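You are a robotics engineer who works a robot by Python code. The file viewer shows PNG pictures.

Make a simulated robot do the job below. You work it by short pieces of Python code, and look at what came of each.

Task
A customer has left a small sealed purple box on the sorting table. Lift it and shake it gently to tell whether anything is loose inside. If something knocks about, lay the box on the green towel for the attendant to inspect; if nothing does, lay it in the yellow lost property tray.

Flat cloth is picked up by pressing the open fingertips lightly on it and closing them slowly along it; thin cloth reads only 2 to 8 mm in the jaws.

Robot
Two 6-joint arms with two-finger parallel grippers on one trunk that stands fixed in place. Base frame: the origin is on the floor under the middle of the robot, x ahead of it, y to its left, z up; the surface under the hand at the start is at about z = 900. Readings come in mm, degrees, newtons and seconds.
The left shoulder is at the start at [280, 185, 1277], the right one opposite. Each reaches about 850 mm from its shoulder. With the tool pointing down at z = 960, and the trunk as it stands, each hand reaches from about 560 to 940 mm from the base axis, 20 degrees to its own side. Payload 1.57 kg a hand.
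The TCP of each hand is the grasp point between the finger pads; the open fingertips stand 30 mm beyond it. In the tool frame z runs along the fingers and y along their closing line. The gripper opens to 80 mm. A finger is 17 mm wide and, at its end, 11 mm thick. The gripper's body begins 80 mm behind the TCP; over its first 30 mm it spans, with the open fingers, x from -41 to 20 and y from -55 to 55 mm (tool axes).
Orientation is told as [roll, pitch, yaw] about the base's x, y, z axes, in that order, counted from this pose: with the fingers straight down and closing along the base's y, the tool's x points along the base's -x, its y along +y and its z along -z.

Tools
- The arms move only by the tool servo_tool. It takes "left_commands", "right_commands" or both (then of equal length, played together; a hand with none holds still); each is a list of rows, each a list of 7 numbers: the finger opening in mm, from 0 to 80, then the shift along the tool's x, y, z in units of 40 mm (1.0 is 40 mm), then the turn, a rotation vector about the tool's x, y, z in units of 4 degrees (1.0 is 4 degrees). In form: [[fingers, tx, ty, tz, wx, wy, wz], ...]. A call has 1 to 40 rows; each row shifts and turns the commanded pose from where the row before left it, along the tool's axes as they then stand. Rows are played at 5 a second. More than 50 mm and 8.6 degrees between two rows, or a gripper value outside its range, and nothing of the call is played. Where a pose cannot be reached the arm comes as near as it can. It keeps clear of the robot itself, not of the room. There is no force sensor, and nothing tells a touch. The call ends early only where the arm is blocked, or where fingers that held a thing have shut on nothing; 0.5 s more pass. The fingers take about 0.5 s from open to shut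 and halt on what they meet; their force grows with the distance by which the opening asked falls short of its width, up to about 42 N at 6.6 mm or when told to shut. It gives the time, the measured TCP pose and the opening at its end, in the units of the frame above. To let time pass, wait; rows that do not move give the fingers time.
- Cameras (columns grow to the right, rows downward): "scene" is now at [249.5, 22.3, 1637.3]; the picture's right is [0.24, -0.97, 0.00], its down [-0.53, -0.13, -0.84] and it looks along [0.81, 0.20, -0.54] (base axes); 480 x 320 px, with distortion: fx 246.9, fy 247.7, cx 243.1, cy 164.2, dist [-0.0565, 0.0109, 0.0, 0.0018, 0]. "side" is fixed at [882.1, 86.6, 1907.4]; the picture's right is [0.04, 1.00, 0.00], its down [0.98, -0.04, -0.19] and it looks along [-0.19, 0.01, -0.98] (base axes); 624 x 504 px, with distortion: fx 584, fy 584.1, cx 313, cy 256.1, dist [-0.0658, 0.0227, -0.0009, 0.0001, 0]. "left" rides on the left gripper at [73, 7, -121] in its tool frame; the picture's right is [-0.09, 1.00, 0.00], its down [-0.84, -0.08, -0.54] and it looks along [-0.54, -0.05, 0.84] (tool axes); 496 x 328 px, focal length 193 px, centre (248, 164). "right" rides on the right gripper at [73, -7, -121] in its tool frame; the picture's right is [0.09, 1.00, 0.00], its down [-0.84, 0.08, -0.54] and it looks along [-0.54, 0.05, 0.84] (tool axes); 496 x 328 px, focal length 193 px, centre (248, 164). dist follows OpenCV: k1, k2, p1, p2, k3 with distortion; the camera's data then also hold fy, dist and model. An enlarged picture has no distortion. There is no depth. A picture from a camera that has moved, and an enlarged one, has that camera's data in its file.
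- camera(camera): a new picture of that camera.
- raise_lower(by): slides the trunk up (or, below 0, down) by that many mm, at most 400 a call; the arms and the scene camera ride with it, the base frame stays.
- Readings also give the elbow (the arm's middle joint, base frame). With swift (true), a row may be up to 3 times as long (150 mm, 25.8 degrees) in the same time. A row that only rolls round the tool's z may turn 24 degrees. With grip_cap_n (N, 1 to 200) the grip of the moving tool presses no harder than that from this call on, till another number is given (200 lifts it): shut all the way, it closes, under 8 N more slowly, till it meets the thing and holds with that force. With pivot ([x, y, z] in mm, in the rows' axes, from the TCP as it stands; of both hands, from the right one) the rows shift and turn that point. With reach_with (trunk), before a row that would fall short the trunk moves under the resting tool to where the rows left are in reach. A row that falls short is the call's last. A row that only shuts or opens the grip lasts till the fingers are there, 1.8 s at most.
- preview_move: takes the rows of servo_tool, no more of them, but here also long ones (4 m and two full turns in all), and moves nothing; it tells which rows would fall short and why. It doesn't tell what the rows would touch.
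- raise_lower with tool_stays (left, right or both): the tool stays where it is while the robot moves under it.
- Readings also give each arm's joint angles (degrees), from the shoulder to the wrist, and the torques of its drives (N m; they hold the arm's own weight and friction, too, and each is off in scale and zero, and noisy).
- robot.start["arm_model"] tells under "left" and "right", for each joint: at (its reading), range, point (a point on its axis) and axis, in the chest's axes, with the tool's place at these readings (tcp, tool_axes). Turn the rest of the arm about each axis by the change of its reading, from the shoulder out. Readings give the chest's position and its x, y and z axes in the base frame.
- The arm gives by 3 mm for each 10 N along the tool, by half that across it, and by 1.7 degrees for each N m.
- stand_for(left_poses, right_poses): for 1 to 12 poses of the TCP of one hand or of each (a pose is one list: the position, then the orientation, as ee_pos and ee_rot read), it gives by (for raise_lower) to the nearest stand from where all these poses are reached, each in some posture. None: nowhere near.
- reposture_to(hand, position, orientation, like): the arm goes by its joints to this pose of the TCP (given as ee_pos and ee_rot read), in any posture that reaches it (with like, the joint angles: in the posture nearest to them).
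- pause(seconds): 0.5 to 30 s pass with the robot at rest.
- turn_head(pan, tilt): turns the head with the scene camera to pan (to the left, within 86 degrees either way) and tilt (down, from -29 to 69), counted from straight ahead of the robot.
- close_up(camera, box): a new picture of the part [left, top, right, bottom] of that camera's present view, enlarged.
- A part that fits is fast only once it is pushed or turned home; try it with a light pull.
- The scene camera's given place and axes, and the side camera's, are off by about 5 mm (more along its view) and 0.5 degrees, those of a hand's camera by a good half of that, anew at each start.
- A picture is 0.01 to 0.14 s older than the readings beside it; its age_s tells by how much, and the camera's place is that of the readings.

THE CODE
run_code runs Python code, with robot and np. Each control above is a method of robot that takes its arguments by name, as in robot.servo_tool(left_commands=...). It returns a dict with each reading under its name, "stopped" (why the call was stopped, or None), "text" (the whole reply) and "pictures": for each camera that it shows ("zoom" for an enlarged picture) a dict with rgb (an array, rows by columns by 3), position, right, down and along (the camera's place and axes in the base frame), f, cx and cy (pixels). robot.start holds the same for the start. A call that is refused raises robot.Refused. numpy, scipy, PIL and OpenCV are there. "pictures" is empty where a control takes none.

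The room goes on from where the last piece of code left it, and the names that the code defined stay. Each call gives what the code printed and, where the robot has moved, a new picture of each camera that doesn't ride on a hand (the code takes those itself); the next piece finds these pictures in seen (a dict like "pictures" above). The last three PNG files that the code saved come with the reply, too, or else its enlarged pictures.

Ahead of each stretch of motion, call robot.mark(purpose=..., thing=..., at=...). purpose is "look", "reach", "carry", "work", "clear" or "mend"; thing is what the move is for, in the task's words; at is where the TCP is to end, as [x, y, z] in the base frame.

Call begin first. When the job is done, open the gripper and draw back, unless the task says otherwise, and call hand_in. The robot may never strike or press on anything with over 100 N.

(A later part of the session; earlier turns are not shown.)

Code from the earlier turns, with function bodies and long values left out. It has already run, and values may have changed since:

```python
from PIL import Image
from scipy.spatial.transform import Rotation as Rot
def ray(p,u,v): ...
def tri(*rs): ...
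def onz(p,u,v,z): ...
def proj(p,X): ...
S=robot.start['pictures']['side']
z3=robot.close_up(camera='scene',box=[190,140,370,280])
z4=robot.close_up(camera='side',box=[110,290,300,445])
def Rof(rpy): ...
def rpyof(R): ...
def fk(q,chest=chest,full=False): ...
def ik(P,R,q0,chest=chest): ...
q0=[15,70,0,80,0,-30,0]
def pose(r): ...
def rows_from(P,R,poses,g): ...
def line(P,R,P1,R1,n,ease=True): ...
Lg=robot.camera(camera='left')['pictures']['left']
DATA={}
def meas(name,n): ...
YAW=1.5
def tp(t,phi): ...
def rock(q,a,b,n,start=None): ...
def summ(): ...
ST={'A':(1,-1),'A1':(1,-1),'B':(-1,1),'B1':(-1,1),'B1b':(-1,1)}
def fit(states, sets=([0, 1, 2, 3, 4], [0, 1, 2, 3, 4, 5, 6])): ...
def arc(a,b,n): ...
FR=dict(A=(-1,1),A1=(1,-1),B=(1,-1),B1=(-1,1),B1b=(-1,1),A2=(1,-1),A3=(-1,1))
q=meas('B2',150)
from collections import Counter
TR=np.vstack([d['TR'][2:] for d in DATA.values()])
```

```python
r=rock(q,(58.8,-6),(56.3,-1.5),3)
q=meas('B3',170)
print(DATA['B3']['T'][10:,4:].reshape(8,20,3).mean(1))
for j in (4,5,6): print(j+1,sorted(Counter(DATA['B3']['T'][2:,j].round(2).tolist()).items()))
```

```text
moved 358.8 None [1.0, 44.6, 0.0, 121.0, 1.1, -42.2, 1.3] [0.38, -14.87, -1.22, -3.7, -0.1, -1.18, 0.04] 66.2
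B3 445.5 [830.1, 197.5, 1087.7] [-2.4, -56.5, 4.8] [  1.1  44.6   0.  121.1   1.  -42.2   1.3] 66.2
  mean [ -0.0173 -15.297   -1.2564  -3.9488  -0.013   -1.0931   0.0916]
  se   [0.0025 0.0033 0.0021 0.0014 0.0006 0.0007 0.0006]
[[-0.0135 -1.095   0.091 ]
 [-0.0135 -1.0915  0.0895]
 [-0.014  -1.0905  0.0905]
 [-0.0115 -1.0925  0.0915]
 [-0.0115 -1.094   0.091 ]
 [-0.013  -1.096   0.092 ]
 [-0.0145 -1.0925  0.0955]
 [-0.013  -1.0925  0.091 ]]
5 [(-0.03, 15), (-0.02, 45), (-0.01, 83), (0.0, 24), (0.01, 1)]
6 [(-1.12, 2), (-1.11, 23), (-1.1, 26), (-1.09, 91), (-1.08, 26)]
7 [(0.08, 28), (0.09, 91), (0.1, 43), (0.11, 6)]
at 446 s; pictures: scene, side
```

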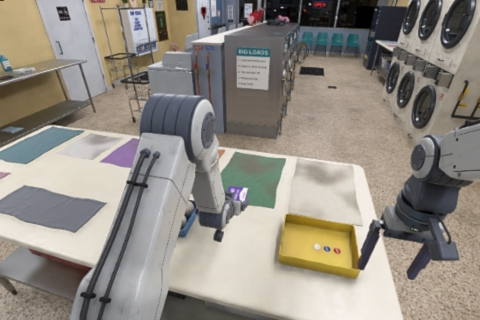

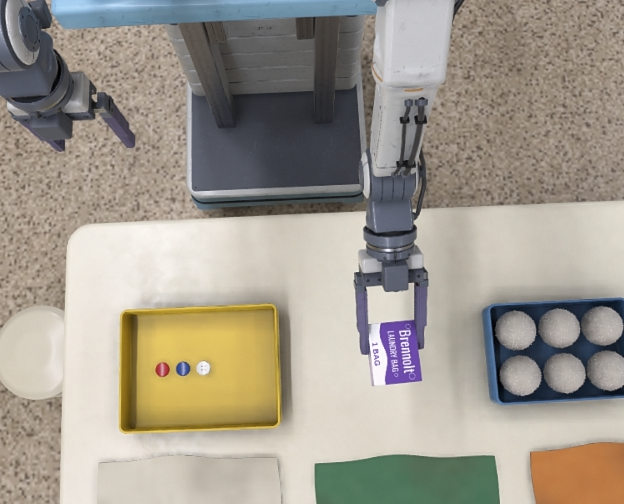

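```python
P,R=pose(q)
ps=arc((56.3,-1.5),(46,14),4)+[tp(46,14)]*2+arc((46,14),(53.7,1.5),5)
rows=rows_from(P,R,ps,0)
robot.mark(purpose='work',thing='purple box',at=ps[-1][0].tolist())
r=robot.servo_tool(left_commands=rows);print(r['stopped'])
q=meas('A4',170)
print(DATA['A4']['T'][10:,4:].reshape(8,20,3).mean(1))
for j in (4,5,6): print(j+1,sorted(Counter(DATA['A4']['T'][2:,j].round(2).tolist()).items()))
ST.update(B2=(-1,1),B3=(-1,1),A4=(1,-1));fit(ST);summ()
```

```text
None
A4 534.9 [824.7, 200.6, 1078.6] [2.0, -53.4, -1.2] [  1.8  44.6   0.  120.8  -0.6 -38.7  -1.3] 66.2
  mean [ -0.0185 -15.2804  -1.2541  -3.9375  -0.0086  -1.0498   0.0918]
  se   [0.0029 0.0028 0.0021 0.0018 0.0003 0.0007 0.0006]
[[-0.01   -1.052   0.0925]
 [-0.0085 -1.0515  0.0915]
 [-0.008  -1.048   0.0905]
 [-0.009  -1.0515  0.093 ]
 [-0.008  -1.0495  0.0885]
 [-0.009  -1.0455  0.093 ]
 [-0.008  -1.05    0.0935]
 [-0.008  -1.0495  0.0925]]
5 [(-0.02, 1), (-0.01, 142), (0.0, 25)]
6 [(-1.07, 14), (-1.06, 21), (-1.05, 90), (-1.04, 33), (-1.03, 10)]
7 [(0.08, 30), (0.09, 81), (0.1, 54), (0.11, 3)]
b  [0.0326 0.0949 0.0132 0.0025 1.3581]
se [0.0066 0.0013 0.0011 0.0017 0.0081]
chi2 49.7 dof 15
[[-0.   0.1 -0.1  0.2  0.9 -1.4  0.8  0.1 -0.  -0.7]
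 [-2.6  1.1  2.  -1.4 -0.9  2.8  3.1 -2.6 -2.2 -1.2]]
b  [0.0349 0.0935 0.0163 0.001  1.3632 0.001  0.0018]
se [0.0101 0.0013 0.0013 0.0017 0.0124 0.0007 0.0004]
chi2 21.7 dof 13
[[-0.   0.3  0.9 -0.1  0.5 -0.9  0.6 -0.3 -0.7  0.2]
 [-0.9  0.2  1.3 -0.4  0.4  0.9  2.1 -0.7  0.  -3.2]]
L0 g [0.8192 0.002  0.5736] t 55.00 J5,6,7 [-0.01   -1.0714  0.0925] J6/sin -1.3080
A g [-0.1219 -0.6969  0.7067] t 45.03 J5,6,7 [-0.0175 -0.9317  0.0808] J6/sin -1.3169
A1 g [ 0.7705 -0.081   0.6323] t 50.78 J5,6,7 [-0.0064 -1.0114  0.0932] J6/sin -1.3054
B g [ 0.6665  0.6618 -0.3431] t 110.06 J5,6,7 [-0.005  -1.2473  0.1045] J6/sin -1.3279
B1 g [0.8499 0.0915 0.519 ] t 58.74 J5,6,7 [-0.0096 -1.1211  0.0921] J6/sin -1.3115
B1b g [0.8499 0.0915 0.519 ] t 58.74 J5,6,7 [-0.0105 -1.1203  0.0931] J6/sin -1.3105
A2 g [ 0.7771 -0.0821  0.6239] t 51.40 J5,6,7 [-0.0091 -1.0225  0.0934] J6/sin -1.3084
A3 g [ 0.7083 -0.1755  0.6837] t 46.87 J5,6,7 [-0.0176 -0.9495  0.0926] J6/sin -1.3011
B2 g [0.8508 0.0867 0.5183] t 58.78 J5,6,7 [-0.0087 -1.1218  0.0922] J6/sin -1.3117
B3 g [0.8339 0.0231 0.5515] t 56.53 J5,6,7 [-0.0129 -1.0931  0.0916] J6/sin -1.3103
A4 g [ 0.8019 -0.0214  0.5971] t 53.34 J5,6,7 [-0.0086 -1.0498  0.0918] J6/sin -1.3087
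at 535 s; pictures: scene, side
```

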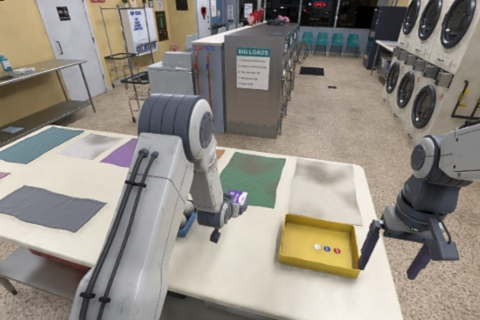

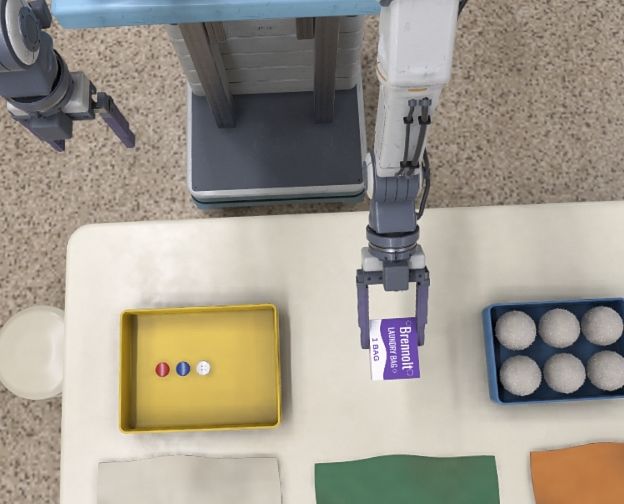

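```python
ex=np.array([-np.cos(np.radians(55)),0,np.sin(np.radians(55))]);ey=np.array([0,1.,0]);ez=np.array([-ex[2],0,ex[0]])
def design_rows(t,phi):
    _,R=tp(t,phi);g=R.T@[0,0,-1.];gb=np.array([g@ex,g@ey,g@ez]);s=np.sign(gb)
    X=[]
    for j,a in ((5,np.array([-np.sin(np.radians(YAW)),np.cos(np.radians(YAW)),0])),(6,-R[:,2])):
        tq=lambda c:-a@np.cross(R@c,[0,0,-1.])
        X.append([j==5,j==6]+[tq(c) for c in np.eye(3)]+[s[0]*tq(ex),s[1]*tq(ey),s[2]*tq(ez)])
    return np.array(X,float),gb
cands=[]
for t in range(45,126,5):
    for phi in range(-155,156,5):
        X,gb=design_rows(t,phi)
        if abs(gb[0])>=0.25 and abs(gb[1])>=0.45 and abs(gb[2])>=0.17: cands.append((t,phi,X,gb))
F0=np.eye(8)*1e-3
for (t,phi,s6,s7) in [(45,100,.002,.002),(110,-45,.0025,.0015),(47,14,.0012,9),(51.4,6,.0015,9),(58.7,-6,.0015,9)]:
    X,_=design_rows(t,phi);X=X/np.array([s6,s7])[:,None];F0+=X.T@X
Fs=np.array([c[2].T@c[2]/0.001**2 for c in cands])
Hs=np.array([[0,1,0],[1.3,1,.3],[1,1,1],[1,1,0],[1,0,0]])*0.0026
def score(F):
    Cv=np.linalg.inv(F)[...,5:,5:];I=np.linalg.inv(Cv)
    z=np.sqrt(np.einsum('hi,...ij,hj->...h',Hs,I,Hs));return z
rng=np.random.default_rng(0)
for n in (3,4,5,6):
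    best=None
    for tr in range(25):
        sel=list(rng.integers(len(cands),size=n))
        for it in range(5):
            for i in range(n):
                F=F0+sum(Fs[s] for k,s in enumerate(sel) if k!=i)
                sel[i]=int(np.argmin((score(F+Fs)**-4).sum(-1)))
        z=score(F0+Fs[sel].sum(0));sc=(z**-4).sum()
        if best is None or sc<best[0]: best=(sc,z,sorted([cands[s][:2] for s in sel],key=lambda a:a[1]))
    print(n,best[1],best[2])
```

```text
3 [3.7344 6.3971 3.7928 5.7797 5.053 ] [(105, -150), (75, 30), (105, 150)]
4 [4.555  7.3649 4.3476 6.7485 5.6794] [(105, -150), (75, -30), (75, 30), (105, 150)]
5 [4.8873 7.8921 4.7663 7.1264 6.3628] [(105, -150), (125, -115), (75, -30), (75, 30), (105, 150)]
6 [5.3531 8.6817 5.0397 7.9712 6.6953] [(105, -150), (105, -150), (75, -30), (75, 30), (75, 30), (105, 150)]
at 535 s; pictures: none, as the robot has not moved
```

```python
def show(k):
    for j in (5,6): print(j+1,sorted(Counter(DATA[k]['T'][2:,j].round(2).tolist()).items()))
r=rock(q,(53.7,1.5),(75,30),5);q=meas('C1',150);show('C1')
r=rock(q,(75,30),(105,150),9);q=meas('C2',150);show('C2')
summ()
L=robot.camera(camera='left')['pictures']['left'];Image.fromarray(np.vstack([Lg['rgb'],L['rgb']])).resize((744,984)).save('l.png')
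```

```text
moved 536.3 None [1.3, 44.7, 0.0, 121.1, 0.3, -60.7, -30.0] [0.32, -15.91, -1.26, -3.93, -0.08, -1.37, 0.04] 66.2
C1 612.8 [859.1, 199.2, 1152.6] [61.5, -57.0, -64.0] [  1.3  44.7   0.  121.2   0.3 -60.7 -29.9] 66.2
  mean [ -0.0185 -15.4609  -1.255   -4.0977  -0.0128  -1.2726   0.0842]
  se   [0.0031 0.0035 0.0021 0.0023 0.0007 0.0008 0.0006]
6 [(-1.3, 1), (-1.29, 6), (-1.28, 56), (-1.27, 58), (-1.26, 22), (-1.25, 4), (-1.24, 1)]
7 [(0.07, 13), (0.08, 75), (0.09, 46), (0.1, 14)]
moved 615.2 None [1.3, 44.8, 0.0, 120.9, 0.2, -90.8, -150.4] [-0.44, -15.94, -1.26, -3.88, 0.06, -1.27, 0.05] 66.2
C2 691.7 [860.2, 199.5, 1270.3] [118.5, 57.0, -64.0] [   1.3      44.8       0.      120.9       0.2     -90.8    -150.3007] 66.2
  mean [ -0.0233 -15.4908  -1.2538  -4.1039  -0.0095  -1.2748   0.0872]
  se   [0.0025 0.0029 0.0024 0.0023 0.0005 0.0005 0.0006]
6 [(-1.29, 2), (-1.28, 76), (-1.27, 62), (-1.26, 8)]
7 [(0.07, 1), (0.08, 59), (0.09, 70), (0.1, 18)]
L0 g [0.8192 0.002  0.5736] t 55.00 J5,6,7 [-0.01   -1.0714  0.0925] J6/sin -1.3080
A g [-0.1219 -0.6969  0.7067] t 45.03 J5,6,7 [-0.0175 -0.9317  0.0808] J6/sin -1.3169
A1 g [ 0.7705 -0.081   0.6323] t 50.78 J5,6,7 [-0.0064 -1.0114  0.0932] J6/sin -1.3054
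B g [ 0.6665  0.6618 -0.3431] t 110.06 J5,6,7 [-0.005  -1.2473  0.1045] J6/sin -1.3279
B1 g [0.8499 0.0915 0.519 ] t 58.74 J5,6,7 [-0.0096 -1.1211  0.0921] J6/sin -1.3115
B1b g [0.8499 0.0915 0.519 ] t 58.74 J5,6,7 [-0.0105 -1.1203  0.0931] J6/sin -1.3105
A2 g [ 0.7771 -0.0821  0.6239] t 51.40 J5,6,7 [-0.0091 -1.0225  0.0934] J6/sin -1.3084
A3 g [ 0.7083 -0.1755  0.6837] t 46.87 J5,6,7 [-0.0176 -0.9495  0.0926] J6/sin -1.3011
B2 g [0.8508 0.0867 0.5183] t 58.78 J5,6,7 [-0.0087 -1.1218  0.0922] J6/sin -1.3117
B3 g [0.8339 0.0231 0.5515] t 56.53 J5,6,7 [-0.0129 -1.0931  0.0916] J6/sin -1.3103
A4 g [ 0.8019 -0.0214  0.5971] t 53.34 J5,6,7 [-0.0086 -1.0498  0.0918] J6/sin -1.3087
C1 g [ 0.8387 -0.4786  0.2599] t 74.94 J5,6,7 [-0.0128 -1.2726  0.0841] J6/sin -1.3178
C2 g [-0.8387 -0.4786 -0.2599] t 105.06 J5,6,7 [-0.0095 -1.2749  0.0871] J6/sin -1.3202
at 692 s; pictures: scene, side, l.png
```

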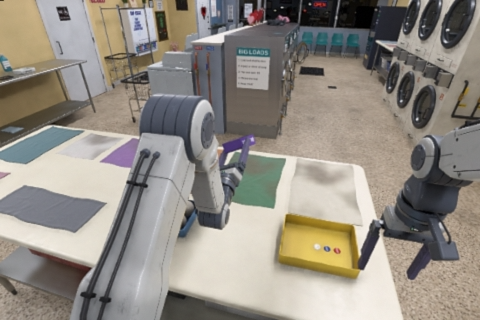

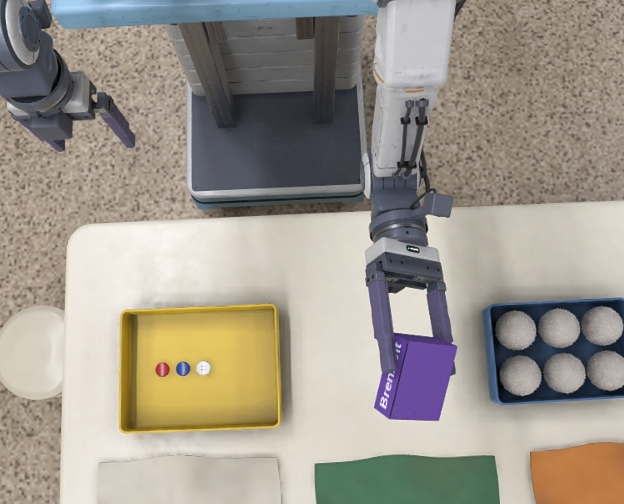

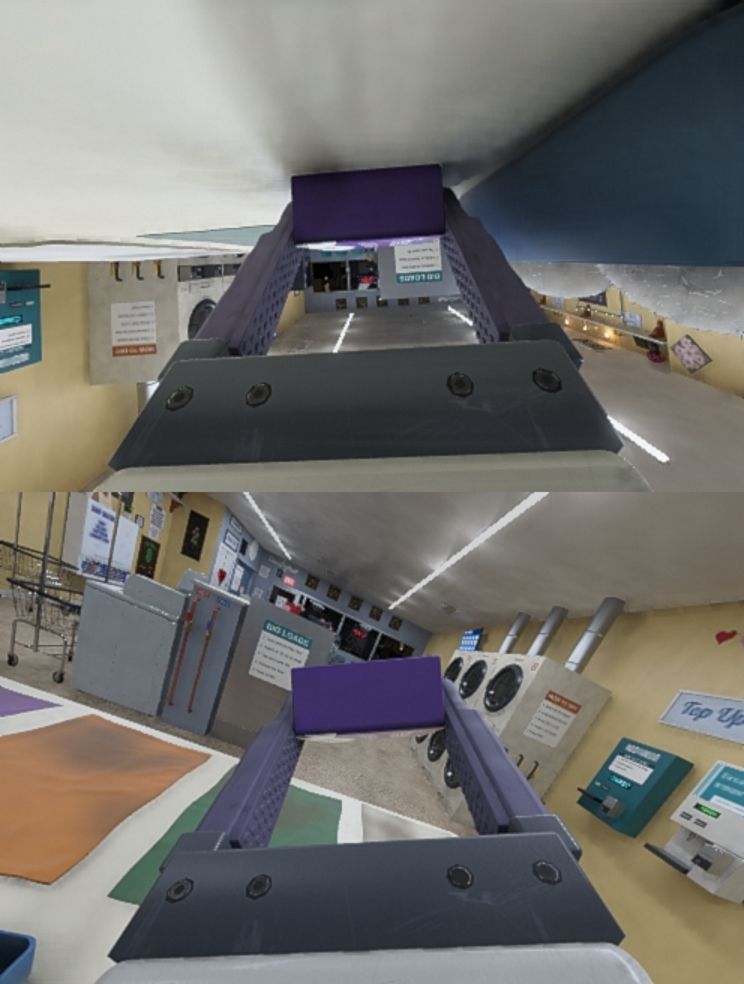

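```python
r=rock(q,(105,150),(75,-30),13);q=meas('C3',150);show('C3')
r=rock(q,(75,-30),(105,-150),9);q=meas('C4',150);show('C4')
summ()
def state(k):
    g=Rof(DATA[k]['O'][2:].mean(0)).T@[0,0,-1.];return tuple(np.sign([g@ex,g@ey,g@ez]))
print('all');fit({k:state(k) for k in DATA if k!='L0'},sets=([0,1,2,3,4],[0,1,2,3,4,5,6,7]))
print('steep only');fit({k:state(k) for k in ('A','B','C1','C2','C3','C4')},sets=([0,1,2,3,4],[0,1,2,3,4,5,6],[0,1,2,3,4,5,6,7]))
```

```text
moved 694.8 None [1.6, 44.6, 0.0, 121.0, -0.4, -60.6, 30.0] [0.42, -15.93, -1.27, -3.86, -0.1, -1.18, 0.15] 66.2
C3 771.3 [859.2, 200.2, 1153.6] [-61.7, -56.8, 66.8] [  1.6  44.6   0.  121.1  -0.4 -60.6  30. ] 66.2
  mean [ -0.0203 -15.4577  -1.2532  -4.1169  -0.0068  -1.2711   0.1006]
  se   [0.0028 0.0032 0.002  0.0023 0.0008 0.0009 0.0006]
6 [(-1.29, 13), (-1.28, 47), (-1.27, 50), (-1.26, 20), (-1.25, 18)]
7 [(0.08, 3), (0.09, 28), (0.1, 73), (0.11, 44)]
moved 773.6 None [1.3, 44.8, 0.0, 120.9, 0.4, -91.0, 150.0] [0.43, -15.07, -1.21, -4.33, -0.1, -1.36, 0.15] 66.2
C4 850.1 [859.2, 200.2, 1270.1] [-118.7, 56.7, 67.2] [  1.3  44.8   0.  120.9   0.3 -91.  150. ] 66.2
  mean [ -0.0215 -15.4913  -1.2549  -4.1033  -0.0089  -1.2719   0.1046]
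  se   [0.0025 0.0032 0.0023 0.0018 0.0005 0.0009 0.0006]
6 [(-1.29, 11), (-1.28, 56), (-1.27, 47), (-1.26, 18), (-1.25, 16)]
7 [(0.09, 13), (0.1, 65), (0.11, 58), (0.12, 12)]
L0 g [0.8192 0.002  0.5736] t 55.00 J5,6,7 [-0.01   -1.0714  0.0925] J6/sin -1.3080
A g [-0.1219 -0.6969  0.7067] t 45.03 J5,6,7 [-0.0175 -0.9317  0.0808] J6/sin -1.3169
A1 g [ 0.7705 -0.081   0.6323] t 50.78 J5,6,7 [-0.0064 -1.0114  0.0932] J6/sin -1.3054
B g [ 0.6665  0.6618 -0.3431] t 110.06 J5,6,7 [-0.005  -1.2473  0.1045] J6/sin -1.3279
B1 g [0.8499 0.0915 0.519 ] t 58.74 J5,6,7 [-0.0096 -1.1211  0.0921] J6/sin -1.3115
B1b g [0.8499 0.0915 0.519 ] t 58.74 J5,6,7 [-0.0105 -1.1203  0.0931] J6/sin -1.3105
A2 g [ 0.7771 -0.0821  0.6239] t 51.40 J5,6,7 [-0.0091 -1.0225  0.0934] J6/sin -1.3084
A3 g [ 0.7083 -0.1755  0.6837] t 46.87 J5,6,7 [-0.0176 -0.9495  0.0926] J6/sin -1.3011
B2 g [0.8508 0.0867 0.5183] t 58.78 J5,6,7 [-0.0087 -1.1218  0.0922] J6/sin -1.3117
B3 g [0.8339 0.0231 0.5515] t 56.53 J5,6,7 [-0.0129 -1.0931  0.0916] J6/sin -1.3103
A4 g [ 0.8019 -0.0214  0.5971] t 53.34 J5,6,7 [-0.0086 -1.0498  0.0918] J6/sin -1.3087
C1 g [ 0.8387 -0.4786  0.2599] t 74.94 J5,6,7 [-0.0128 -1.2726  0.0841] J6/sin -1.3178
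C2 g [-0.8387 -0.4786 -0.2599] t 105.06 J5,6,7 [-0.0095 -1.2749  0.0871] J6/sin -1.3202
C3 g [0.8368 0.4821 0.2596] t 74.95 J5,6,7 [-0.0069 -1.2711  0.1007] J6/sin -1.3163
C4 g [-0.8358  0.4816 -0.2637] t 105.29 J5,6,7 [-0.0089 -1.2719  0.1047] J6/sin -1.3185
all
b  [0.0167 0.0942 0.0163 0.0018 1.3401]
se [0.0033 0.0003 0.0006 0.0003 0.0038]
chi2 75.3 dof 23
[[ 1.6  0.  -0.3 -0.4  0.  -1.6  1.4 -0.8 -0.8 -1.1  1.2 -1.5  2.   0.5]
 [-1.1  1.3  0.5 -1.7 -1.2  3.4  4.2 -3.  -2.4 -1.  -1.1 -1.3  0.1  1.5]]
b  [0.0163 0.0942 0.0168 0.0018 1.3399 0.0007 0.0017 0.0013]
se [0.0035 0.0003 0.0006 0.0003 0.004  0.0004 0.0003 0.0009]
chi2 41.4 dof 20
[[ 1.7  0.2  0.2 -0.8 -0.5 -1.2  1.5 -1.4 -1.5 -0.6  1.  -1.   1.8  0.9]
 [-0.6  0.4  0.5 -0.6  0.3  1.2  2.6 -0.9 -0.1 -3.  -1.8  0.3  1.   0.1]]
steep only
b  [0.029  0.0941 0.0179 0.002  1.3527]
se [0.0072 0.0003 0.0007 0.0004 0.0076]
chi2 8.2 dof 7
[[ 0.  -0.3  0.9 -2.   1.6  0.2]
 [-0.5 -0.   0.5 -0.2 -0.5  0.4]]
b  [0.0292 0.0941 0.0179 0.0021 1.3528 0.0012 0.0007]
se [0.0073 0.0003 0.0007 0.0004 0.0077 0.0006 0.0004]
chi2 3.1 dof 5
[[ 0.  -0.5 -0.3 -0.9  0.6  1.1]
 [-0.7  0.   0.1  0.2 -0.1 -0.1]]
b  [0.0313 0.0941 0.0177 0.0021 1.3549 0.0019 0.002  0.0021]
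se [0.0077 0.0003 0.0007 0.0004 0.0081 0.0011 0.0016 0.0026]
chi2 2.4 dof 4
[[-0.  -0.1 -0.4 -0.9  0.5  1.1]
 [-0.2 -0.3  0.   0.1  0.1  0. ]]
at 850 s; pictures: scene, side
```

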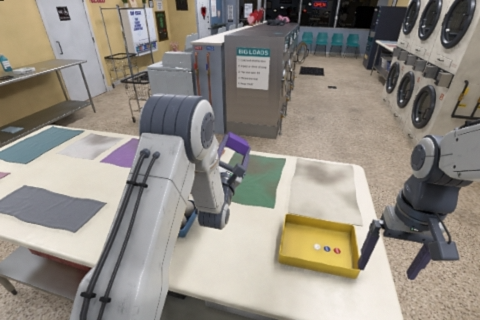

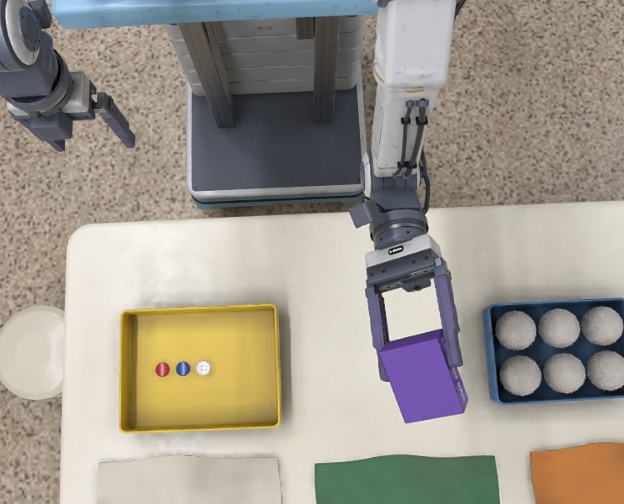

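```python
r=rock(q,(105,-150),(90,-102),5);q=meas('D1',130);show('D1')
r=rock(q,(90,-102),(102,-90),3);q=meas('D2',130);show('D2')
r=rock(q,(102,-90),(78,-90),3);q=meas('D3',130);show('D3')
r=rock(q,(78,-90),(90,-78),3);q=meas('D4',130);show('D4')
summ()
```

```text
moved 851.7 None [1.4, 44.5, 0.0, 120.8, -0.1, -75.1, 102.0] [0.36, -15.91, -1.17, -4.24, -0.09, -1.24, 0.06] 66.2
D1 918.0 [868.8, 198.9, 1212.8] [-89.8, 12.0, 91.3] [  1.4708  44.5      0.     120.8     -0.11   -75.1    102.    ] 66.2
  mean [ -0.0347 -15.5278  -1.2583  -4.1886  -0.002   -1.3197   0.1082]
  se   [0.0021 0.0039 0.0025 0.0024 0.0006 0.0002 0.0008]
6 [(-1.33, 3), (-1.32, 118), (-1.31, 7)]
7 [(0.1, 59), (0.11, 37), (0.12, 28), (0.13, 4)]
moved 919.1 None [1.4, 44.8, 0.0, 121.0, 0.4, -87.9, 90.0] [0.34, -15.12, -1.28, -4.22, -0.08, -1.37, 0.06] 66.2
D2 985.4 [862.7, 200.4, 1258.0] [-102.1, 0.0, 91.7] [  1.4     44.8      0.     121.       0.3    -87.9008  90.    ] 66.2
  mean [ -0.0198 -15.4971  -1.2584  -4.115   -0.0067  -1.2978   0.1061]
  se   [0.002  0.0041 0.0025 0.0024 0.0007 0.0004 0.0006]
6 [(-1.31, 1), (-1.3, 101), (-1.29, 24), (-1.28, 1), (-1.27, 1)]
7 [(0.09, 2), (0.1, 62), (0.11, 48), (0.12, 16)]
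moved 986.6 None [1.2, 44.6, 0.0, 121.7, 0.6, -64.3, 89.6] [-0.33, -15.84, -1.25, -3.87, 0.06, -1.22, 0.06] 66.2
D3 1052.9 [859.4, 199.8, 1165.2] [-78.0, -0.1, 91.8] [  1.2  44.6   0.  121.7   0.6 -64.3  89.6] 66.2
  mean [ -0.0232 -15.4255  -1.2581  -4.0784  -0.0081  -1.2925   0.1049]
  se   [0.0029 0.0035 0.0024 0.0024 0.0007 0.0008 0.0005]
6 [(-1.31, 10), (-1.3, 45), (-1.29, 42), (-1.28, 28), (-1.27, 3)]
7 [(0.09, 1), (0.1, 68), (0.11, 55), (0.12, 3), (0.13, 1)]
moved 1054.0 None [1.5, 44.9, 0.0, 120.5, -0.3, -75.3, 78.2] [-0.5, -15.92, -1.27, -3.98, 0.09, -1.4, 0.06] 66.2
D4 1120.3 [870.1, 200.0, 1212.7] [-89.8, -11.8, 91.2] [  1.5  44.9   0.  120.5  -0.3 -75.3  78.2] 66.2
  mean [ -0.0216 -15.5819  -1.258   -4.1812  -0.0062  -1.3188   0.1063]
  se   [0.0022 0.0041 0.0024 0.0022 0.0007 0.0003 0.0006]
6 [(-1.32, 113), (-1.31, 15)]
7 [(0.1, 60), (0.11, 57), (0.12, 10), (0.13, 1)]
L0 g [0.8192 0.002  0.5736] t 55.00 J5,6,7 [-0.01   -1.0714  0.0925] J6/sin -1.3080
A g [-0.1219 -0.6969  0.7067] t 45.03 J5,6,7 [-0.0175 -0.9317  0.0808] J6/sin -1.3169
A1 g [ 0.7705 -0.081   0.6323] t 50.78 J5,6,7 [-0.0064 -1.0114  0.0932] J6/sin -1.3054
B g [ 0.6665  0.6618 -0.3431] t 110.06 J5,6,7 [-0.005  -1.2473  0.1045] J6/sin -1.3279
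B1 g [0.8499 0.0915 0.519 ] t 58.74 J5,6,7 [-0.0096 -1.1211  0.0921] J6/sin -1.3115
B1b g [0.8499 0.0915 0.519 ] t 58.74 J5,6,7 [-0.0105 -1.1203  0.0931] J6/sin -1.3105
A2 g [ 0.7771 -0.0821  0.6239] t 51.40 J5,6,7 [-0.0091 -1.0225  0.0934] J6/sin -1.3084
A3 g [ 0.7083 -0.1755  0.6837] t 46.87 J5,6,7 [-0.0176 -0.9495  0.0926] J6/sin -1.3011
B2 g [0.8508 0.0867 0.5183] t 58.78 J5,6,7 [-0.0087 -1.1218  0.0922] J6/sin -1.3117
B3 g [0.8339 0.0231 0.5515] t 56.53 J5,6,7 [-0.0129 -1.0931  0.0916] J6/sin -1.3103
A4 g [ 0.8019 -0.0214  0.5971] t 53.34 J5,6,7 [-0.0086 -1.0498  0.0918] J6/sin -1.3087
C1 g [ 0.8387 -0.4786  0.2599] t 74.94 J5,6,7 [-0.0128 -1.2726  0.0841] J6/sin -1.3178
C2 g [-0.8387 -0.4786 -0.2599] t 105.06 J5,6,7 [-0.0095 -1.2749  0.0871] J6/sin -1.3202
C3 g [0.8368 0.4821 0.2596] t 74.95 J5,6,7 [-0.0069 -1.2711  0.1007] J6/sin -1.3163
C4 g [-0.8358  0.4816 -0.2637] t 105.29 J5,6,7 [-0.0089 -1.2719  0.1047] J6/sin -1.3185
D1 g [-0.2079  0.9781  0.0034] t 89.80 J5,6,7 [-0.002  -1.3197  0.1082] J6/sin -1.3197
D2 g [-0.0014  0.9778 -0.2096] t 102.10 J5,6,7 [-0.0068 -1.2978  0.1061] J6/sin -1.3273
D3 g [0.0017 0.9781 0.2079] t 78.00 J5,6,7 [-0.0081 -1.2924  0.1049] J6/sin -1.3213
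D4 g [0.2045 0.9789 0.0034] t 89.80 J5,6,7 [-0.0062 -1.3188  0.1062] J6/sin -1.3188
at 1120 s; pictures: scene, side
```

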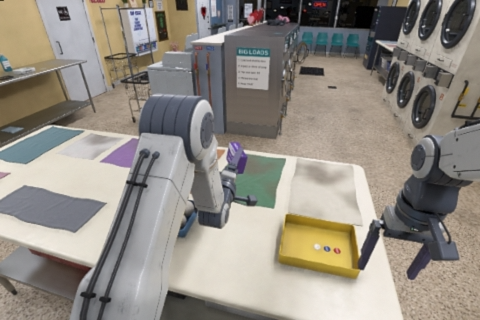

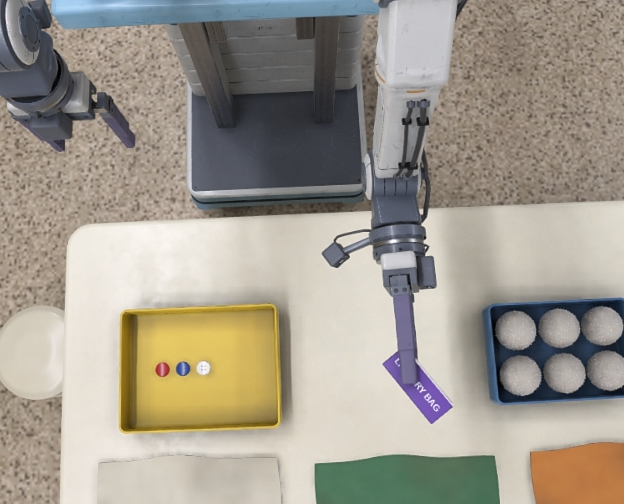

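```python
TL=np.vstack([d['T'][2:] for d in DATA.values()]);TR=np.vstack([d['TR'][2:] for d in DATA.values()])
print('L3',sorted(Counter(TL[:,2].round(2).tolist()).items()))
print('L1',sorted(Counter(TL[:,0].round(2).tolist()).items()))
for j in (3,4,5,6): print('R',j+1,sorted(Counter(TR[:,j].round(2).tolist()).items()))
print('per pose means: left J1,J3 | right 4,5,6,7')
for k,dd in DATA.items():
    if len(dd['T'])>70: print(k,dd['T'][2:,[0,2]].mean(0),dd['TR'][2:,3:].mean(0))
for k in ('B3','A4','A3','C1','C3','D1','D2','D3','D4'):
    print(k,'7',''.join('%x'%int(round(v*100)) for v in DATA[k]['T'][:,6]))
for k in ('C1','C2','C3','C4','D1','D2','D3','D4'):
    print(k,'6',''.join('%d'%(int(round(-v*100))%10) for v in DATA[k]['T'][:,5]))
for k,dd in DATA.items():
    R=Rof(dd['O'][2:].mean(0));_,Rf,ax,_=fk(dd['Q'][2:].mean(0),full=True)
    c=np.array([0.0175,0.002,1.35])
    m=-ax[4]@np.cross(Rf@c,[0,0,-1.])
    print(k,'J5 meas %.4f sd %.4f'%(dd['T'][2:,4].mean(),dd['T'][2:,4].std()),'fk %.4f'%m,'res %.4f'%(dd['T'][2:,4].mean()-m))
```

```text
L3 [(-1.34, 1), (-1.33, 6), (-1.32, 15), (-1.31, 47), (-1.3, 90), (-1.29, 137), (-1.28, 186), (-1.27, 288), (-1.26, 291), (-1.25, 287), (-1.24, 262), (-1.23, 171), (-1.22, 133), (-1.21, 63), (-1.2, 48), (-1.19, 22), (-1.18, 4), (-1.17, 2), (-1.16, 1)]
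L1 [(-0.12, 3), (-0.11, 10), (-0.1, 12), (-0.09, 25), (-0.08, 47), (-0.07, 81), (-0.06, 116), (-0.05, 183), (-0.04, 219), (-0.03, 251), (-0.02, 274), (-0.01, 261), (0.0, 159), (0.01, 159), (0.02, 101), (0.03, 74), (0.04, 34), (0.05, 26), (0.06, 11), (0.07, 6), (0.09, 1), (0.1, 1)]
R 4 [(-5.38, 3), (-5.37, 1), (-5.36, 3), (-5.35, 6), (-5.34, 8), (-5.33, 11), (-5.32, 16), (-5.31, 24), (-5.3, 32), (-5.29, 32), (-5.28, 64), (-5.27, 68), (-5.26, 80), (-5.25, 85), (-5.24, 113), (-5.23, 125), (-5.22, 152), (-5.21, 153), (-5.2, 158), (-5.19, 147), (-5.18, 136), (-5.17, 112), (-5.16, 102), (-5.15, 81), (-5.14, 84), (-5.13, 58), (-5.12, 56), (-5.11, 49), (-5.1, 34), (-5.09, 17), (-5.08, 19), (-5.07, 9), (-5.06, 8), (-5.05, 1), (-5.04, 4), (-5.01, 2), (-4.98, 1)]
R 5 [(-0.04, 15), (-0.03, 265), (-0.02, 832), (-0.01, 775), (0.0, 157), (0.01, 8), (0.02, 2)]
R 6 [(0.07, 1), (0.08, 46), (0.09, 339), (0.1, 834), (0.11, 670), (0.12, 155), (0.13, 9)]
R 7 [(-0.08, 22), (-0.07, 214), (-0.06, 754), (-0.05, 785), (-0.04, 253), (-0.03, 26)]
per pose means: left J1,J3 | right 4,5,6,7
B1b [-0.0229 -1.2564] [-5.2045 -0.0169  0.1024 -0.0541]
A2 [-0.0242 -1.2562] [-5.2014 -0.0166  0.1027 -0.0541]
A3 [-0.0211 -1.2559] [-5.2066 -0.0167  0.1024 -0.0551]
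B2 [-0.0217 -1.2526] [-5.2096 -0.0153  0.1026 -0.0545]
B3 [-0.0172 -1.2564] [-5.2025 -0.0145  0.1029 -0.0545]
A4 [-0.0187 -1.2541] [-5.195  -0.0163  0.1045 -0.0541]
C1 [-0.0183 -1.255 ] [-5.2011 -0.0153  0.1036 -0.0551]
C2 [-0.023  -1.2536] [-5.1928 -0.0171  0.1025 -0.0546]
C3 [-0.0203 -1.2531] [-5.1986 -0.0157  0.1014 -0.0536]
C4 [-0.0216 -1.2551] [-5.197  -0.0148  0.1026 -0.0541]
D1 [-0.0349 -1.2585] [-5.1994 -0.0172  0.1016 -0.0554]
D2 [-0.0199 -1.2582] [-5.2057 -0.0158  0.1028 -0.0559]
D3 [-0.0233 -1.2584] [-5.2095 -0.0167  0.1036 -0.0548]
D4 [-0.0214 -1.2577] [-5.198  -0.0153  0.1021 -0.0551]
B3 7 a9b99a899aa899a98a9999a9998a9998aaa8899998999899a99999a8a9998aaa88a9988a9999aa98aa999999999a9a899998a99a8aa998a9a89b9998a9aa899999a99999a99baa98ba9a9b9998a9989ba98a99989a
A4 7 7aaa889999aaa9a989899a9a99aa9899a999aaa9888999a99aa988a9999999a9988aa99a9aba8989999aaab9888a999999998889999999aa988a9a9aaa9b889a999aa9aa888a99aaaaaa988a9aa99a9aa9899a9999
A3 7 da9a88aa9999a9999898aa9a9a9999aa99a99a9aaa9999b9a9a99a9a99a9aa99a998a9a99a9a989a999999999a999aa9998aa9a9999999a899aaaa98a999b99999aa9998aaa9899999a989
C1 7 b989a889888a97888889a8888899888998a8a88889999788899a89799888897898979978888a897888899998898a897988899878988aaa78989988788898a8898998a8889898a788999987
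C3 7 79aa8bbbbaaaabaaa9aa8aabbab9abab8bbaa9b9ab9ab9aaba9aaaa9a9aaabbaa9aaabaabab9aabbabbaaaaababbb9aaaa9ab9b9ba9a9baaa9ba9bbaa9baaa9baabbab9a9bbaa9aa9a99b9
D1 7 ebbaababcbaccbacbaacaaacababcccbbbdcaaabaccaaacbadaaacbaaabcccabaaabaaabaabbcabacbaabbaacaccabbadaadbacbacacabaabbcababbaacbcabaab
D2 7 ebabbcbacaabbcbbaabab9acbaaabababcabaabaabbcaabbbabcaaaabbcaababaabbb9abaabbbbbabbabbabaacaabbbbaabcbaaacaaaacacaacabaabbaaacaaaac
D3 7 cabbaabababaaabaababbabbbabbabaabaababbabbcabbaaaaabaababbabbaaaaaad9abaaaaabbbabbaabacabaaabaaacbbaaaabbbabbabaabbabaaabaabaabbbb
D4 7 dbbababacacbbbbbbaabbbbaabaaabcaaacababacbaacabbababbaabcbaababaabaabaabaabababbaabaacabaabbcbababaadbabbababbabcaaabbaaabababbbbb
C1 6 176566667677888888780887787958778887877777666668888778776786678788777888788788977777855667867878767776778787788778887878899889988647876777677778888788
C2 6 777887888787788788677878787977878788787888777786788888878788878778888787878768778888778888877768889778678868778787788877878877887888687777788877877867
C3 6 078775778875877776887856887656878598775798875598756988867887769878698875698756877669788568877797765797867778677977866875767885788858878597775688778988
C4 6 587896775777867876885788786777678958687578777678988767895785887587558888678788688768958977789588667788688978789887978655578778787687878867877688888595
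D1 6 7222222221222222222222222122223222122222222222222222222223222222221222122222222232222122222222222222222222222222222221222222222222
D2 6 4990080900000000909000090000900000000900000009090000009000000000990000900000009900000000999000090000000970900000100900000000990000
D3 6 8098910900889099100190000988900099000987790988881910900888909999090889811909900999901888888899000719098109000000098008999099088009
D4 6 7122122222222222122222222212122222212222222221222222222221222222222221221222222222212222222222222222222122121221222222222222212222
L0 J5 meas -0.0100 sd 0.0038 fk 0.0026 res -0.0126
A J5 meas -0.0175 sd 0.0060 fk -0.0066 res -0.0109
A1 J5 meas -0.0064 sd 0.0088 fk 0.0025 res -0.0089
B J5 meas -0.0050 sd 0.0072 fk 0.0021 res -0.0071
B1 J5 meas -0.0096 sd 0.0073 fk -0.0020 res -0.0077
B1b J5 meas -0.0105 sd 0.0078 fk -0.0020 res -0.0085
A2 J5 meas -0.0091 sd 0.0070 fk 0.0002 res -0.0092
A3 J5 meas -0.0176 sd 0.0060 fk -0.0068 res -0.0108
B2 J5 meas -0.0087 sd 0.0048 fk 0.0028 res -0.0115
B3 J5 meas -0.0129 sd 0.0084 fk -0.0042 res -0.0087
A4 J5 meas -0.0086 sd 0.0037 fk 0.0016 res -0.0102
C1 J5 meas -0.0128 sd 0.0085 fk -0.0040 res -0.0089
C2 J5 meas -0.0095 sd 0.0057 fk -0.0028 res -0.0067
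C3 J5 meas -0.0069 sd 0.0101 fk 0.0038 res -0.0107
C4 J5 meas -0.0089 sd 0.0064 fk 0.0009 res -0.0099
D1 J5 meas -0.0020 sd 0.0064 fk 0.0052 res -0.0071
D2 J5 meas -0.0068 sd 0.0082 fk 0.0027 res -0.0094
D3 J5 meas -0.0081 sd 0.0076 fk 0.0012 res -0.0093
D4 J5 meas -0.0062 sd 0.0075 fk 0.0060 res -0.0122
at 1120 s; pictures: none, as the robot has not moved
```

```python
seq=[('L0',55,0),('A',45,100),('A1',51,6),('B',110,-45),('B1b',59,-6),(None,45,80),('A2',51,6),('A3',47,14),('B2',58.8,-6),('B3',56.3,-1.5),(None,46,14),('A4',53.7,1.5),('C1',75,30),('C2',105,150),('C3',75,-30),('C4',105,-150),('D1',90,-102),('D2',102,-90),('D3',78,-90),('D4',90,-78)]
EB=np.array([ex,ey,ez])
def simstates(mu,mode):
    s=np.array([0,0,-1.]);out={};prev=np.array([55,0.])
    for k,t,p in seq:
        for u in np.linspace(0,1,40):
            g=EB@(tp(*(prev+(np.array([t,p])-prev)*u))[1].T@[0,0,-1.])
            for it in range(2):
                if mode=='joint':
                    m=np.abs(g)>mu;s[m]=np.sign(g[m])
                else:
                    con=s*g>=np.abs(g)*0.999;fr=~con
                    if fr.any() and np.linalg.norm(g[fr])>mu*np.abs(g[con]).sum():
                        v=np.where(fr,g,0);tt=min((np.sign(v[i])-s[i])/v[i] for i in range(3) if abs(v[i])>1e-9);s=np.clip(s+v*tt,-1,1)
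        prev=np.array([t,p],float)
        if k: out[k]=s.copy()
    return out
geo={}
def mkgeo():
  for k,_,_ in seq:
    if k is None: continue
    dd=DATA[k];R=Rof(dd['O'][2:].mean(0));_,Rf,ax,_=fk(dd['Q'][2:].mean(0),full=True);ax=(R@Rf.T@ax.T).T;ax[6]=-R[:,2]
    geo[k]=(np.array([[-ax[j]@np.cross(R@c,[0,0,-1.]) for c in np.eye(3)] for j in (5,6)]),-R[2,2],dd['T'][2:,5:].mean(0),dd['T'][2:,5:].std(0)/np.sqrt(len(dd['T'])-3))
mkgeo()
def fit2(st,shape,sysd=0.0018):
    X=[];y=[];w=[]
    for k,(J,ct,m,se) in geo.items():
        for j in (0,1):
            X.append([j==0,j==1,ct*(j==0)]+list(J[j])+([J[j]@(EB.T@(st[k]*shape))] if st else []));y.append(m[j]);w.append(1/np.hypot(se[j],sysd))
    X=np.array(X,float)*np.array(w)[:,None];y=np.array(y)*w
    b=np.linalg.lstsq(X,y,rcond=None)[0];res=y-X@b
    return b,np.sqrt(np.diag(np.linalg.inv(X.T@X))),res@res,(res/w).reshape(-1,2).T*1000
b,se,c2,res=fit2(None,None);print('rigid',b,c2,2*len(geo)-6);print(list(geo));print(res.round(1))
for mode in ('contact','joint'):
  for mu in (0.005,0.05,0.15,0.25,0.4,0.6):
    st=simstates(mu,mode);line_=''
    for sh in ([1,0,0],[0,1,0],[0,0,1],[1,1,0],[1.3,1,.3],[1,1,1]):
        b,se,c2,res=fit2(st,np.array(sh));line_+=' | %5.1f+-%.1f c%4.1f'%(b[-1]*1e3,se[-1]*1e3,c2)
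    print(mode,mu,line_)
```

```text
rigid [0.0005 0.0936 0.0054 0.014  0.0012 1.3223] 27.84208337718895 30
['L0', 'A', 'A1', 'B', 'B1b', 'A2', 'A3', 'B2', 'B3', 'A4', 'C1', 'C2', 'C3', 'C4', 'D1', 'D2', 'D3', 'D4']
[[ 0.1  2.1  0.5 -0.1 -0.5 -1.6  2.1 -1.5 -1.2 -1.1 -0.6 -0.4  0.6  1.6  2.1 -4.  -0.9  3. ]
 [-0.1 -3.1  1.7  2.5 -0.8  1.9  2.3 -1.6 -1.3 -0.5 -1.7 -0.8  1.4  3.3  0.7 -1.2 -2.3 -0.8]]
contact 0.005  |  -0.6+-0.6 c26.8 |   1.1+-0.7 c25.2 |  -0.7+-0.8 c27.1 |   0.1+-0.5 c27.8 |  -0.0+-0.4 c27.8 |  -0.1+-0.5 c27.8
contact 0.05  |  -0.6+-0.6 c26.8 |   1.1+-0.7 c25.2 |  -0.7+-0.8 c27.1 |   0.1+-0.5 c27.8 |  -0.0+-0.4 c27.8 |  -0.1+-0.5 c27.8
contact 0.15  |  -0.6+-0.6 c26.9 |   0.6+-0.7 c27.2 |  -0.6+-0.9 c27.4 |  -0.1+-0.5 c27.8 |  -0.2+-0.4 c27.5 |  -0.4+-0.5 c27.3
contact 0.25  |   0.5+-0.8 c27.4 |   0.6+-0.7 c27.2 |   1.1+-1.0 c26.5 |   0.6+-0.6 c26.6 |   0.7+-0.5 c26.1 |   1.1+-0.6 c24.4
contact 0.4  |   0.5+-0.8 c27.4 |   0.6+-0.7 c27.2 |   1.1+-1.0 c26.5 |   0.6+-0.6 c26.6 |   0.7+-0.5 c26.1 |   1.1+-0.6 c24.4
contact 0.6  |  -0.5+-1.3 c27.7 |   1.1+-0.8 c26.1 |   1.1+-1.0 c26.5 |   0.7+-0.8 c26.9 |   0.8+-0.7 c26.6 |   1.1+-0.7 c25.1
joint 0.005  |  -0.6+-0.6 c26.8 |   1.1+-0.7 c25.2 |  -0.7+-0.8 c27.1 |   0.1+-0.5 c27.8 |  -0.0+-0.4 c27.8 |  -0.1+-0.5 c27.8
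joint 0.05  |  -0.6+-0.6 c26.8 |   1.1+-0.7 c25.2 |  -0.7+-0.8 c27.1 |   0.1+-0.5 c27.8 |  -0.0+-0.4 c27.8 |  -0.1+-0.5 c27.8
joint 0.15  |  -0.6+-0.6 c26.9 |   0.6+-0.7 c27.2 |  -0.1+-0.8 c27.8 |  -0.1+-0.5 c27.8 |  -0.2+-0.4 c27.6 |  -0.2+-0.5 c27.7
joint 0.25  |   0.3+-0.7 c27.7 |   0.6+-0.7 c27.2 |   1.1+-1.0 c26.5 |   0.5+-0.6 c27.0 |   0.6+-0.5 c26.6 |   1.2+-0.6 c24.5
joint 0.4  |   0.5+-0.7 c27.4 |   0.6+-0.7 c27.2 |   1.1+-1.0 c26.5 |   0.5+-0.5 c26.7 |   0.6+-0.4 c26.3 |   0.9+-0.5 c24.9
joint 0.6  |  -1.2+-1.2 c26.9 |   1.1+-0.8 c26.1 |   1.1+-1.0 c26.5 |   0.4+-0.7 c27.5 |   0.4+-0.6 c27.5 |   0.7+-0.6 c26.3
at 1120 s; pictures: none, as the robot has not moved
```

```python
P,R=pose(q)
Pb,Rb=tp(100,-42);d=-Rb@(-0.8*ex+0.6*ey);print(d)
ps=arc((90,-78),(100,-42),4)+[(Pb+d*o,Rb) for o in (70,0,70,0,70,0,0)]+arc((100,-42),(56.5,-1.6),8)
rows=rows_from(P,R,ps,0)
pv=robot.preview_move(left_commands=rows)['text'];print(pv);assert 'every row' in pv
robot.mark(purpose='work',thing='purple box',at=ps[-1][0].tolist())
r=robot.servo_tool(left_commands=rows,swift=True);print(r['stopped'],r['t'],r['left_gripper_width'])
q=meas('E1',220);show('E1')
seq+=[(None,100,-42),('E1',56.5,-1.6)];mkgeo()
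summ()
b,se,c2,res=fit2(None,None);print('rigid',b,c2,2*len(geo)-6);print(list(geo));print(res.round(1))
L=robot.camera(camera='left')['pictures']['left'];Image.fromarray(np.vstack([Lg['rgb'],L['rgb']])).resize((744,984)).save('l.png')
```

```text
[ 0.5199 -0.1253  0.845 ]
every row is in reach
None 1124.6 66.2
E1 1236.8 [831.6, 198.7, 1086.5] [-2.3, -56.5, 4.1] [  1.5     45.1991   0.     120.8     -0.1    -42.5      1.6   ] 66.2
  mean [ -0.0005 -15.3605  -1.2566  -3.9279  -0.0131  -1.095    0.0941]
  se   [0.002  0.0015 0.0017 0.0015 0.0006 0.0007 0.0004]
6 [(-1.12, 3), (-1.11, 28), (-1.1, 87), (-1.09, 60), (-1.08, 36), (-1.07, 4)]
7 [(0.08, 10), (0.09, 115), (0.1, 86), (0.11, 7)]
L0 g [0.8192 0.002  0.5736] t 55.00 J5,6,7 [-0.01   -1.0714  0.0925] J6/sin -1.3080
A g [-0.1219 -0.6969  0.7067] t 45.03 J5,6,7 [-0.0175 -0.9317  0.0808] J6/sin -1.3169
A1 g [ 0.7705 -0.081   0.6323] t 50.78 J5,6,7 [-0.0064 -1.0114  0.0932] J6/sin -1.3054
B g [ 0.6665  0.6618 -0.3431] t 110.06 J5,6,7 [-0.005  -1.2473  0.1045] J6/sin -1.3279
B1 g [0.8499 0.0915 0.519 ] t 58.74 J5,6,7 [-0.0096 -1.1211  0.0921] J6/sin -1.3115
B1b g [0.8499 0.0915 0.519 ] t 58.74 J5,6,7 [-0.0105 -1.1203  0.0931] J6/sin -1.3105
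A2 g [ 0.7771 -0.0821  0.6239] t 51.40 J5,6,7 [-0.0091 -1.0225  0.0934] J6/sin -1.3084
A3 g [ 0.7083 -0.1755  0.6837] t 46.87 J5,6,7 [-0.0176 -0.9495  0.0926] J6/sin -1.3011
B2 g [0.8508 0.0867 0.5183] t 58.78 J5,6,7 [-0.0087 -1.1218  0.0922] J6/sin -1.3117
B3 g [0.8339 0.0231 0.5515] t 56.53 J5,6,7 [-0.0129 -1.0931  0.0916] J6/sin -1.3103
A4 g [ 0.8019 -0.0214  0.5971] t 53.34 J5,6,7 [-0.0086 -1.0498  0.0918] J6/sin -1.3087
C1 g [ 0.8387 -0.4786  0.2599] t 74.94 J5,6,7 [-0.0128 -1.2726  0.0841] J6/sin -1.3178
C2 g [-0.8387 -0.4786 -0.2599] t 105.06 J5,6,7 [-0.0095 -1.2749  0.0871] J6/sin -1.3202
C3 g [0.8368 0.4821 0.2596] t 74.95 J5,6,7 [-0.0069 -1.2711  0.1007] J6/sin -1.3163
C4 g [-0.8358  0.4816 -0.2637] t 105.29 J5,6,7 [-0.0089 -1.2719  0.1047] J6/sin -1.3185
D1 g [-0.2079  0.9781  0.0034] t 89.80 J5,6,7 [-0.002  -1.3197  0.1082] J6/sin -1.3197
D2 g [-0.0014  0.9778 -0.2096] t 102.10 J5,6,7 [-0.0068 -1.2978  0.1061] J6/sin -1.3273
D3 g [0.0017 0.9781 0.2079] t 78.00 J5,6,7 [-0.0081 -1.2924  0.1049] J6/sin -1.3213
D4 g [0.2045 0.9789 0.0034] t 89.80 J5,6,7 [-0.0062 -1.3188  0.1062] J6/sin -1.3188
E1 g [0.834  0.0229 0.5513] t 56.55 J5,6,7 [-0.013  -1.095   0.0941] J6/sin -1.3124
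rigid [0.0008 0.0936 0.005  0.0139 0.0011 1.3227] 30.274122914573773 32
['L0', 'A', 'A1', 'B', 'B1b', 'A2', 'A3', 'B2', 'B3', 'A4', 'C1', 'C2', 'C3', 'C4', 'D1', 'D2', 'D3', 'D4', 'E1']
[[ 0.4  2.3  0.8 -0.3 -0.2 -1.3  2.4 -1.3 -0.9 -0.8 -0.4 -0.4  0.8  1.5  2.2 -4.  -0.7  3.1 -2.6]
 [-0.2 -3.2  1.5  2.4 -0.9  1.7  2.2 -1.7 -1.4 -0.7 -1.9 -0.8  1.3  3.4  0.7 -1.1 -2.3 -0.8  1.1]]
at 1237 s; pictures: scene, side, l.png
```

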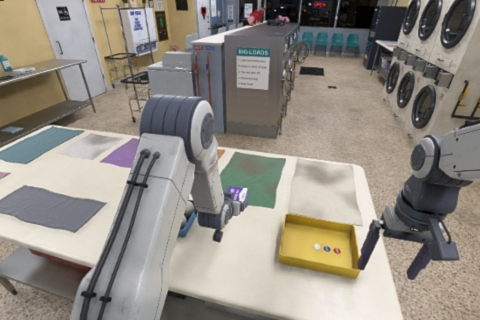

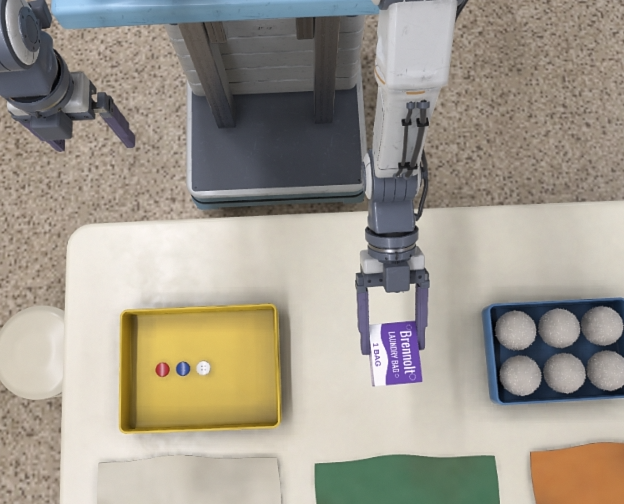

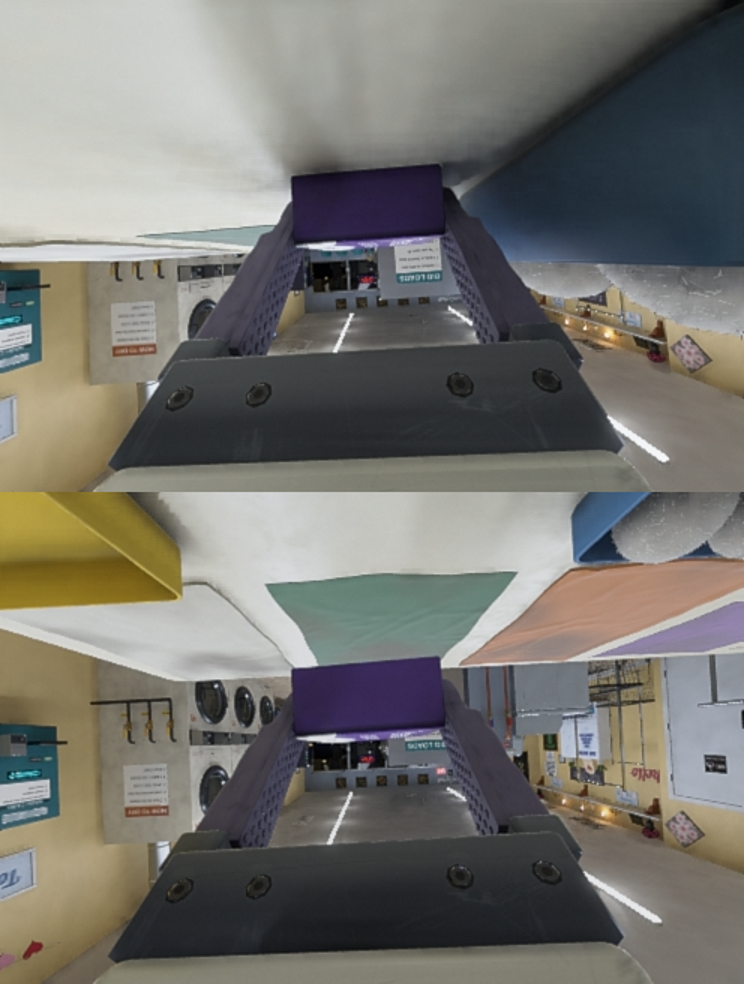

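```python
np.set_printoptions(precision=1,suppress=True)
Z=z4['pictures']['zoom']
print('rim',[onz(Z,*u,939) for u in [(548,45),(560,438),(42,65),(36,462),(300,55),(300,64),(541,240),(554,240),(300,440)]])
print('floor',[onz(Z,*u,903) for u in [(311,250),(335,250),(244,253),(178,256),(95,80),(92,445),(530,62)]])
print(onz(Z,95,250,903),onz(Z,50,250,939))
Y=z3['pictures']['zoom']
print(tri(ray(Z,311,250),ray(Y,645/2,482/2)),tri(ray(S,315,463),ray(Y,449/2,307/2)))
F=robot.close_up(camera='left',box=[0,0,150,100])['pictures']['zoom'];Image.fromarray(F['rgb']).resize((992,656)).save('f.png')
for yaw in (0,):
  for P_ in ([850,80,1060],[872,-32,1000],[872,-32,932]): print(ik(np.array(P_),Rof([0,-55.1,yaw]),q0))
```

```text
rim [array([771.2,  32. , 939. ]), array([969. ,  32.6, 939. ]), array([ 771.2, -231.7,  939. ]), array([ 970.3, -229.8,  939. ]), array([771.3, -97.3, 939. ]), array([776. , -97.4, 939. ]), array([871.1,  25.7, 939. ]), array([871.3,  32.3, 939. ]), array([964.9, -97.7, 939. ])]
floor [array([871.1, -98.6, 903. ]), array([871.6, -85.8, 903. ]), array([ 871.2, -134.1,  903. ]), array([ 871.4, -169. ,  903. ]), array([ 776.4, -214.7,  903. ]), array([ 966.2, -212.6,  903. ]), array([775.9,  20. , 903. ])]
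[ 866.6 -213.   903. ] [ 866.2 -225.2  939. ]
(array([871.2, -95.4, 916.1]), [0.7, 0.7]) (array([1031.1,   83.7,  917. ]), [0.3, 0.3])
(array([-15.4,  51.2,   0. , 111.3,  20.5, -38.4,  -7.4]), 0.0)
(array([-28.2,  65.4,   0. ,  91.1,  41.7, -35.6, -18.9]), 0.0)
(array([-28.2,  76.2,   0. ,  83.5,  39. , -38. , -15.5]), 0.0)
at 1237 s; pictures: f.png
```

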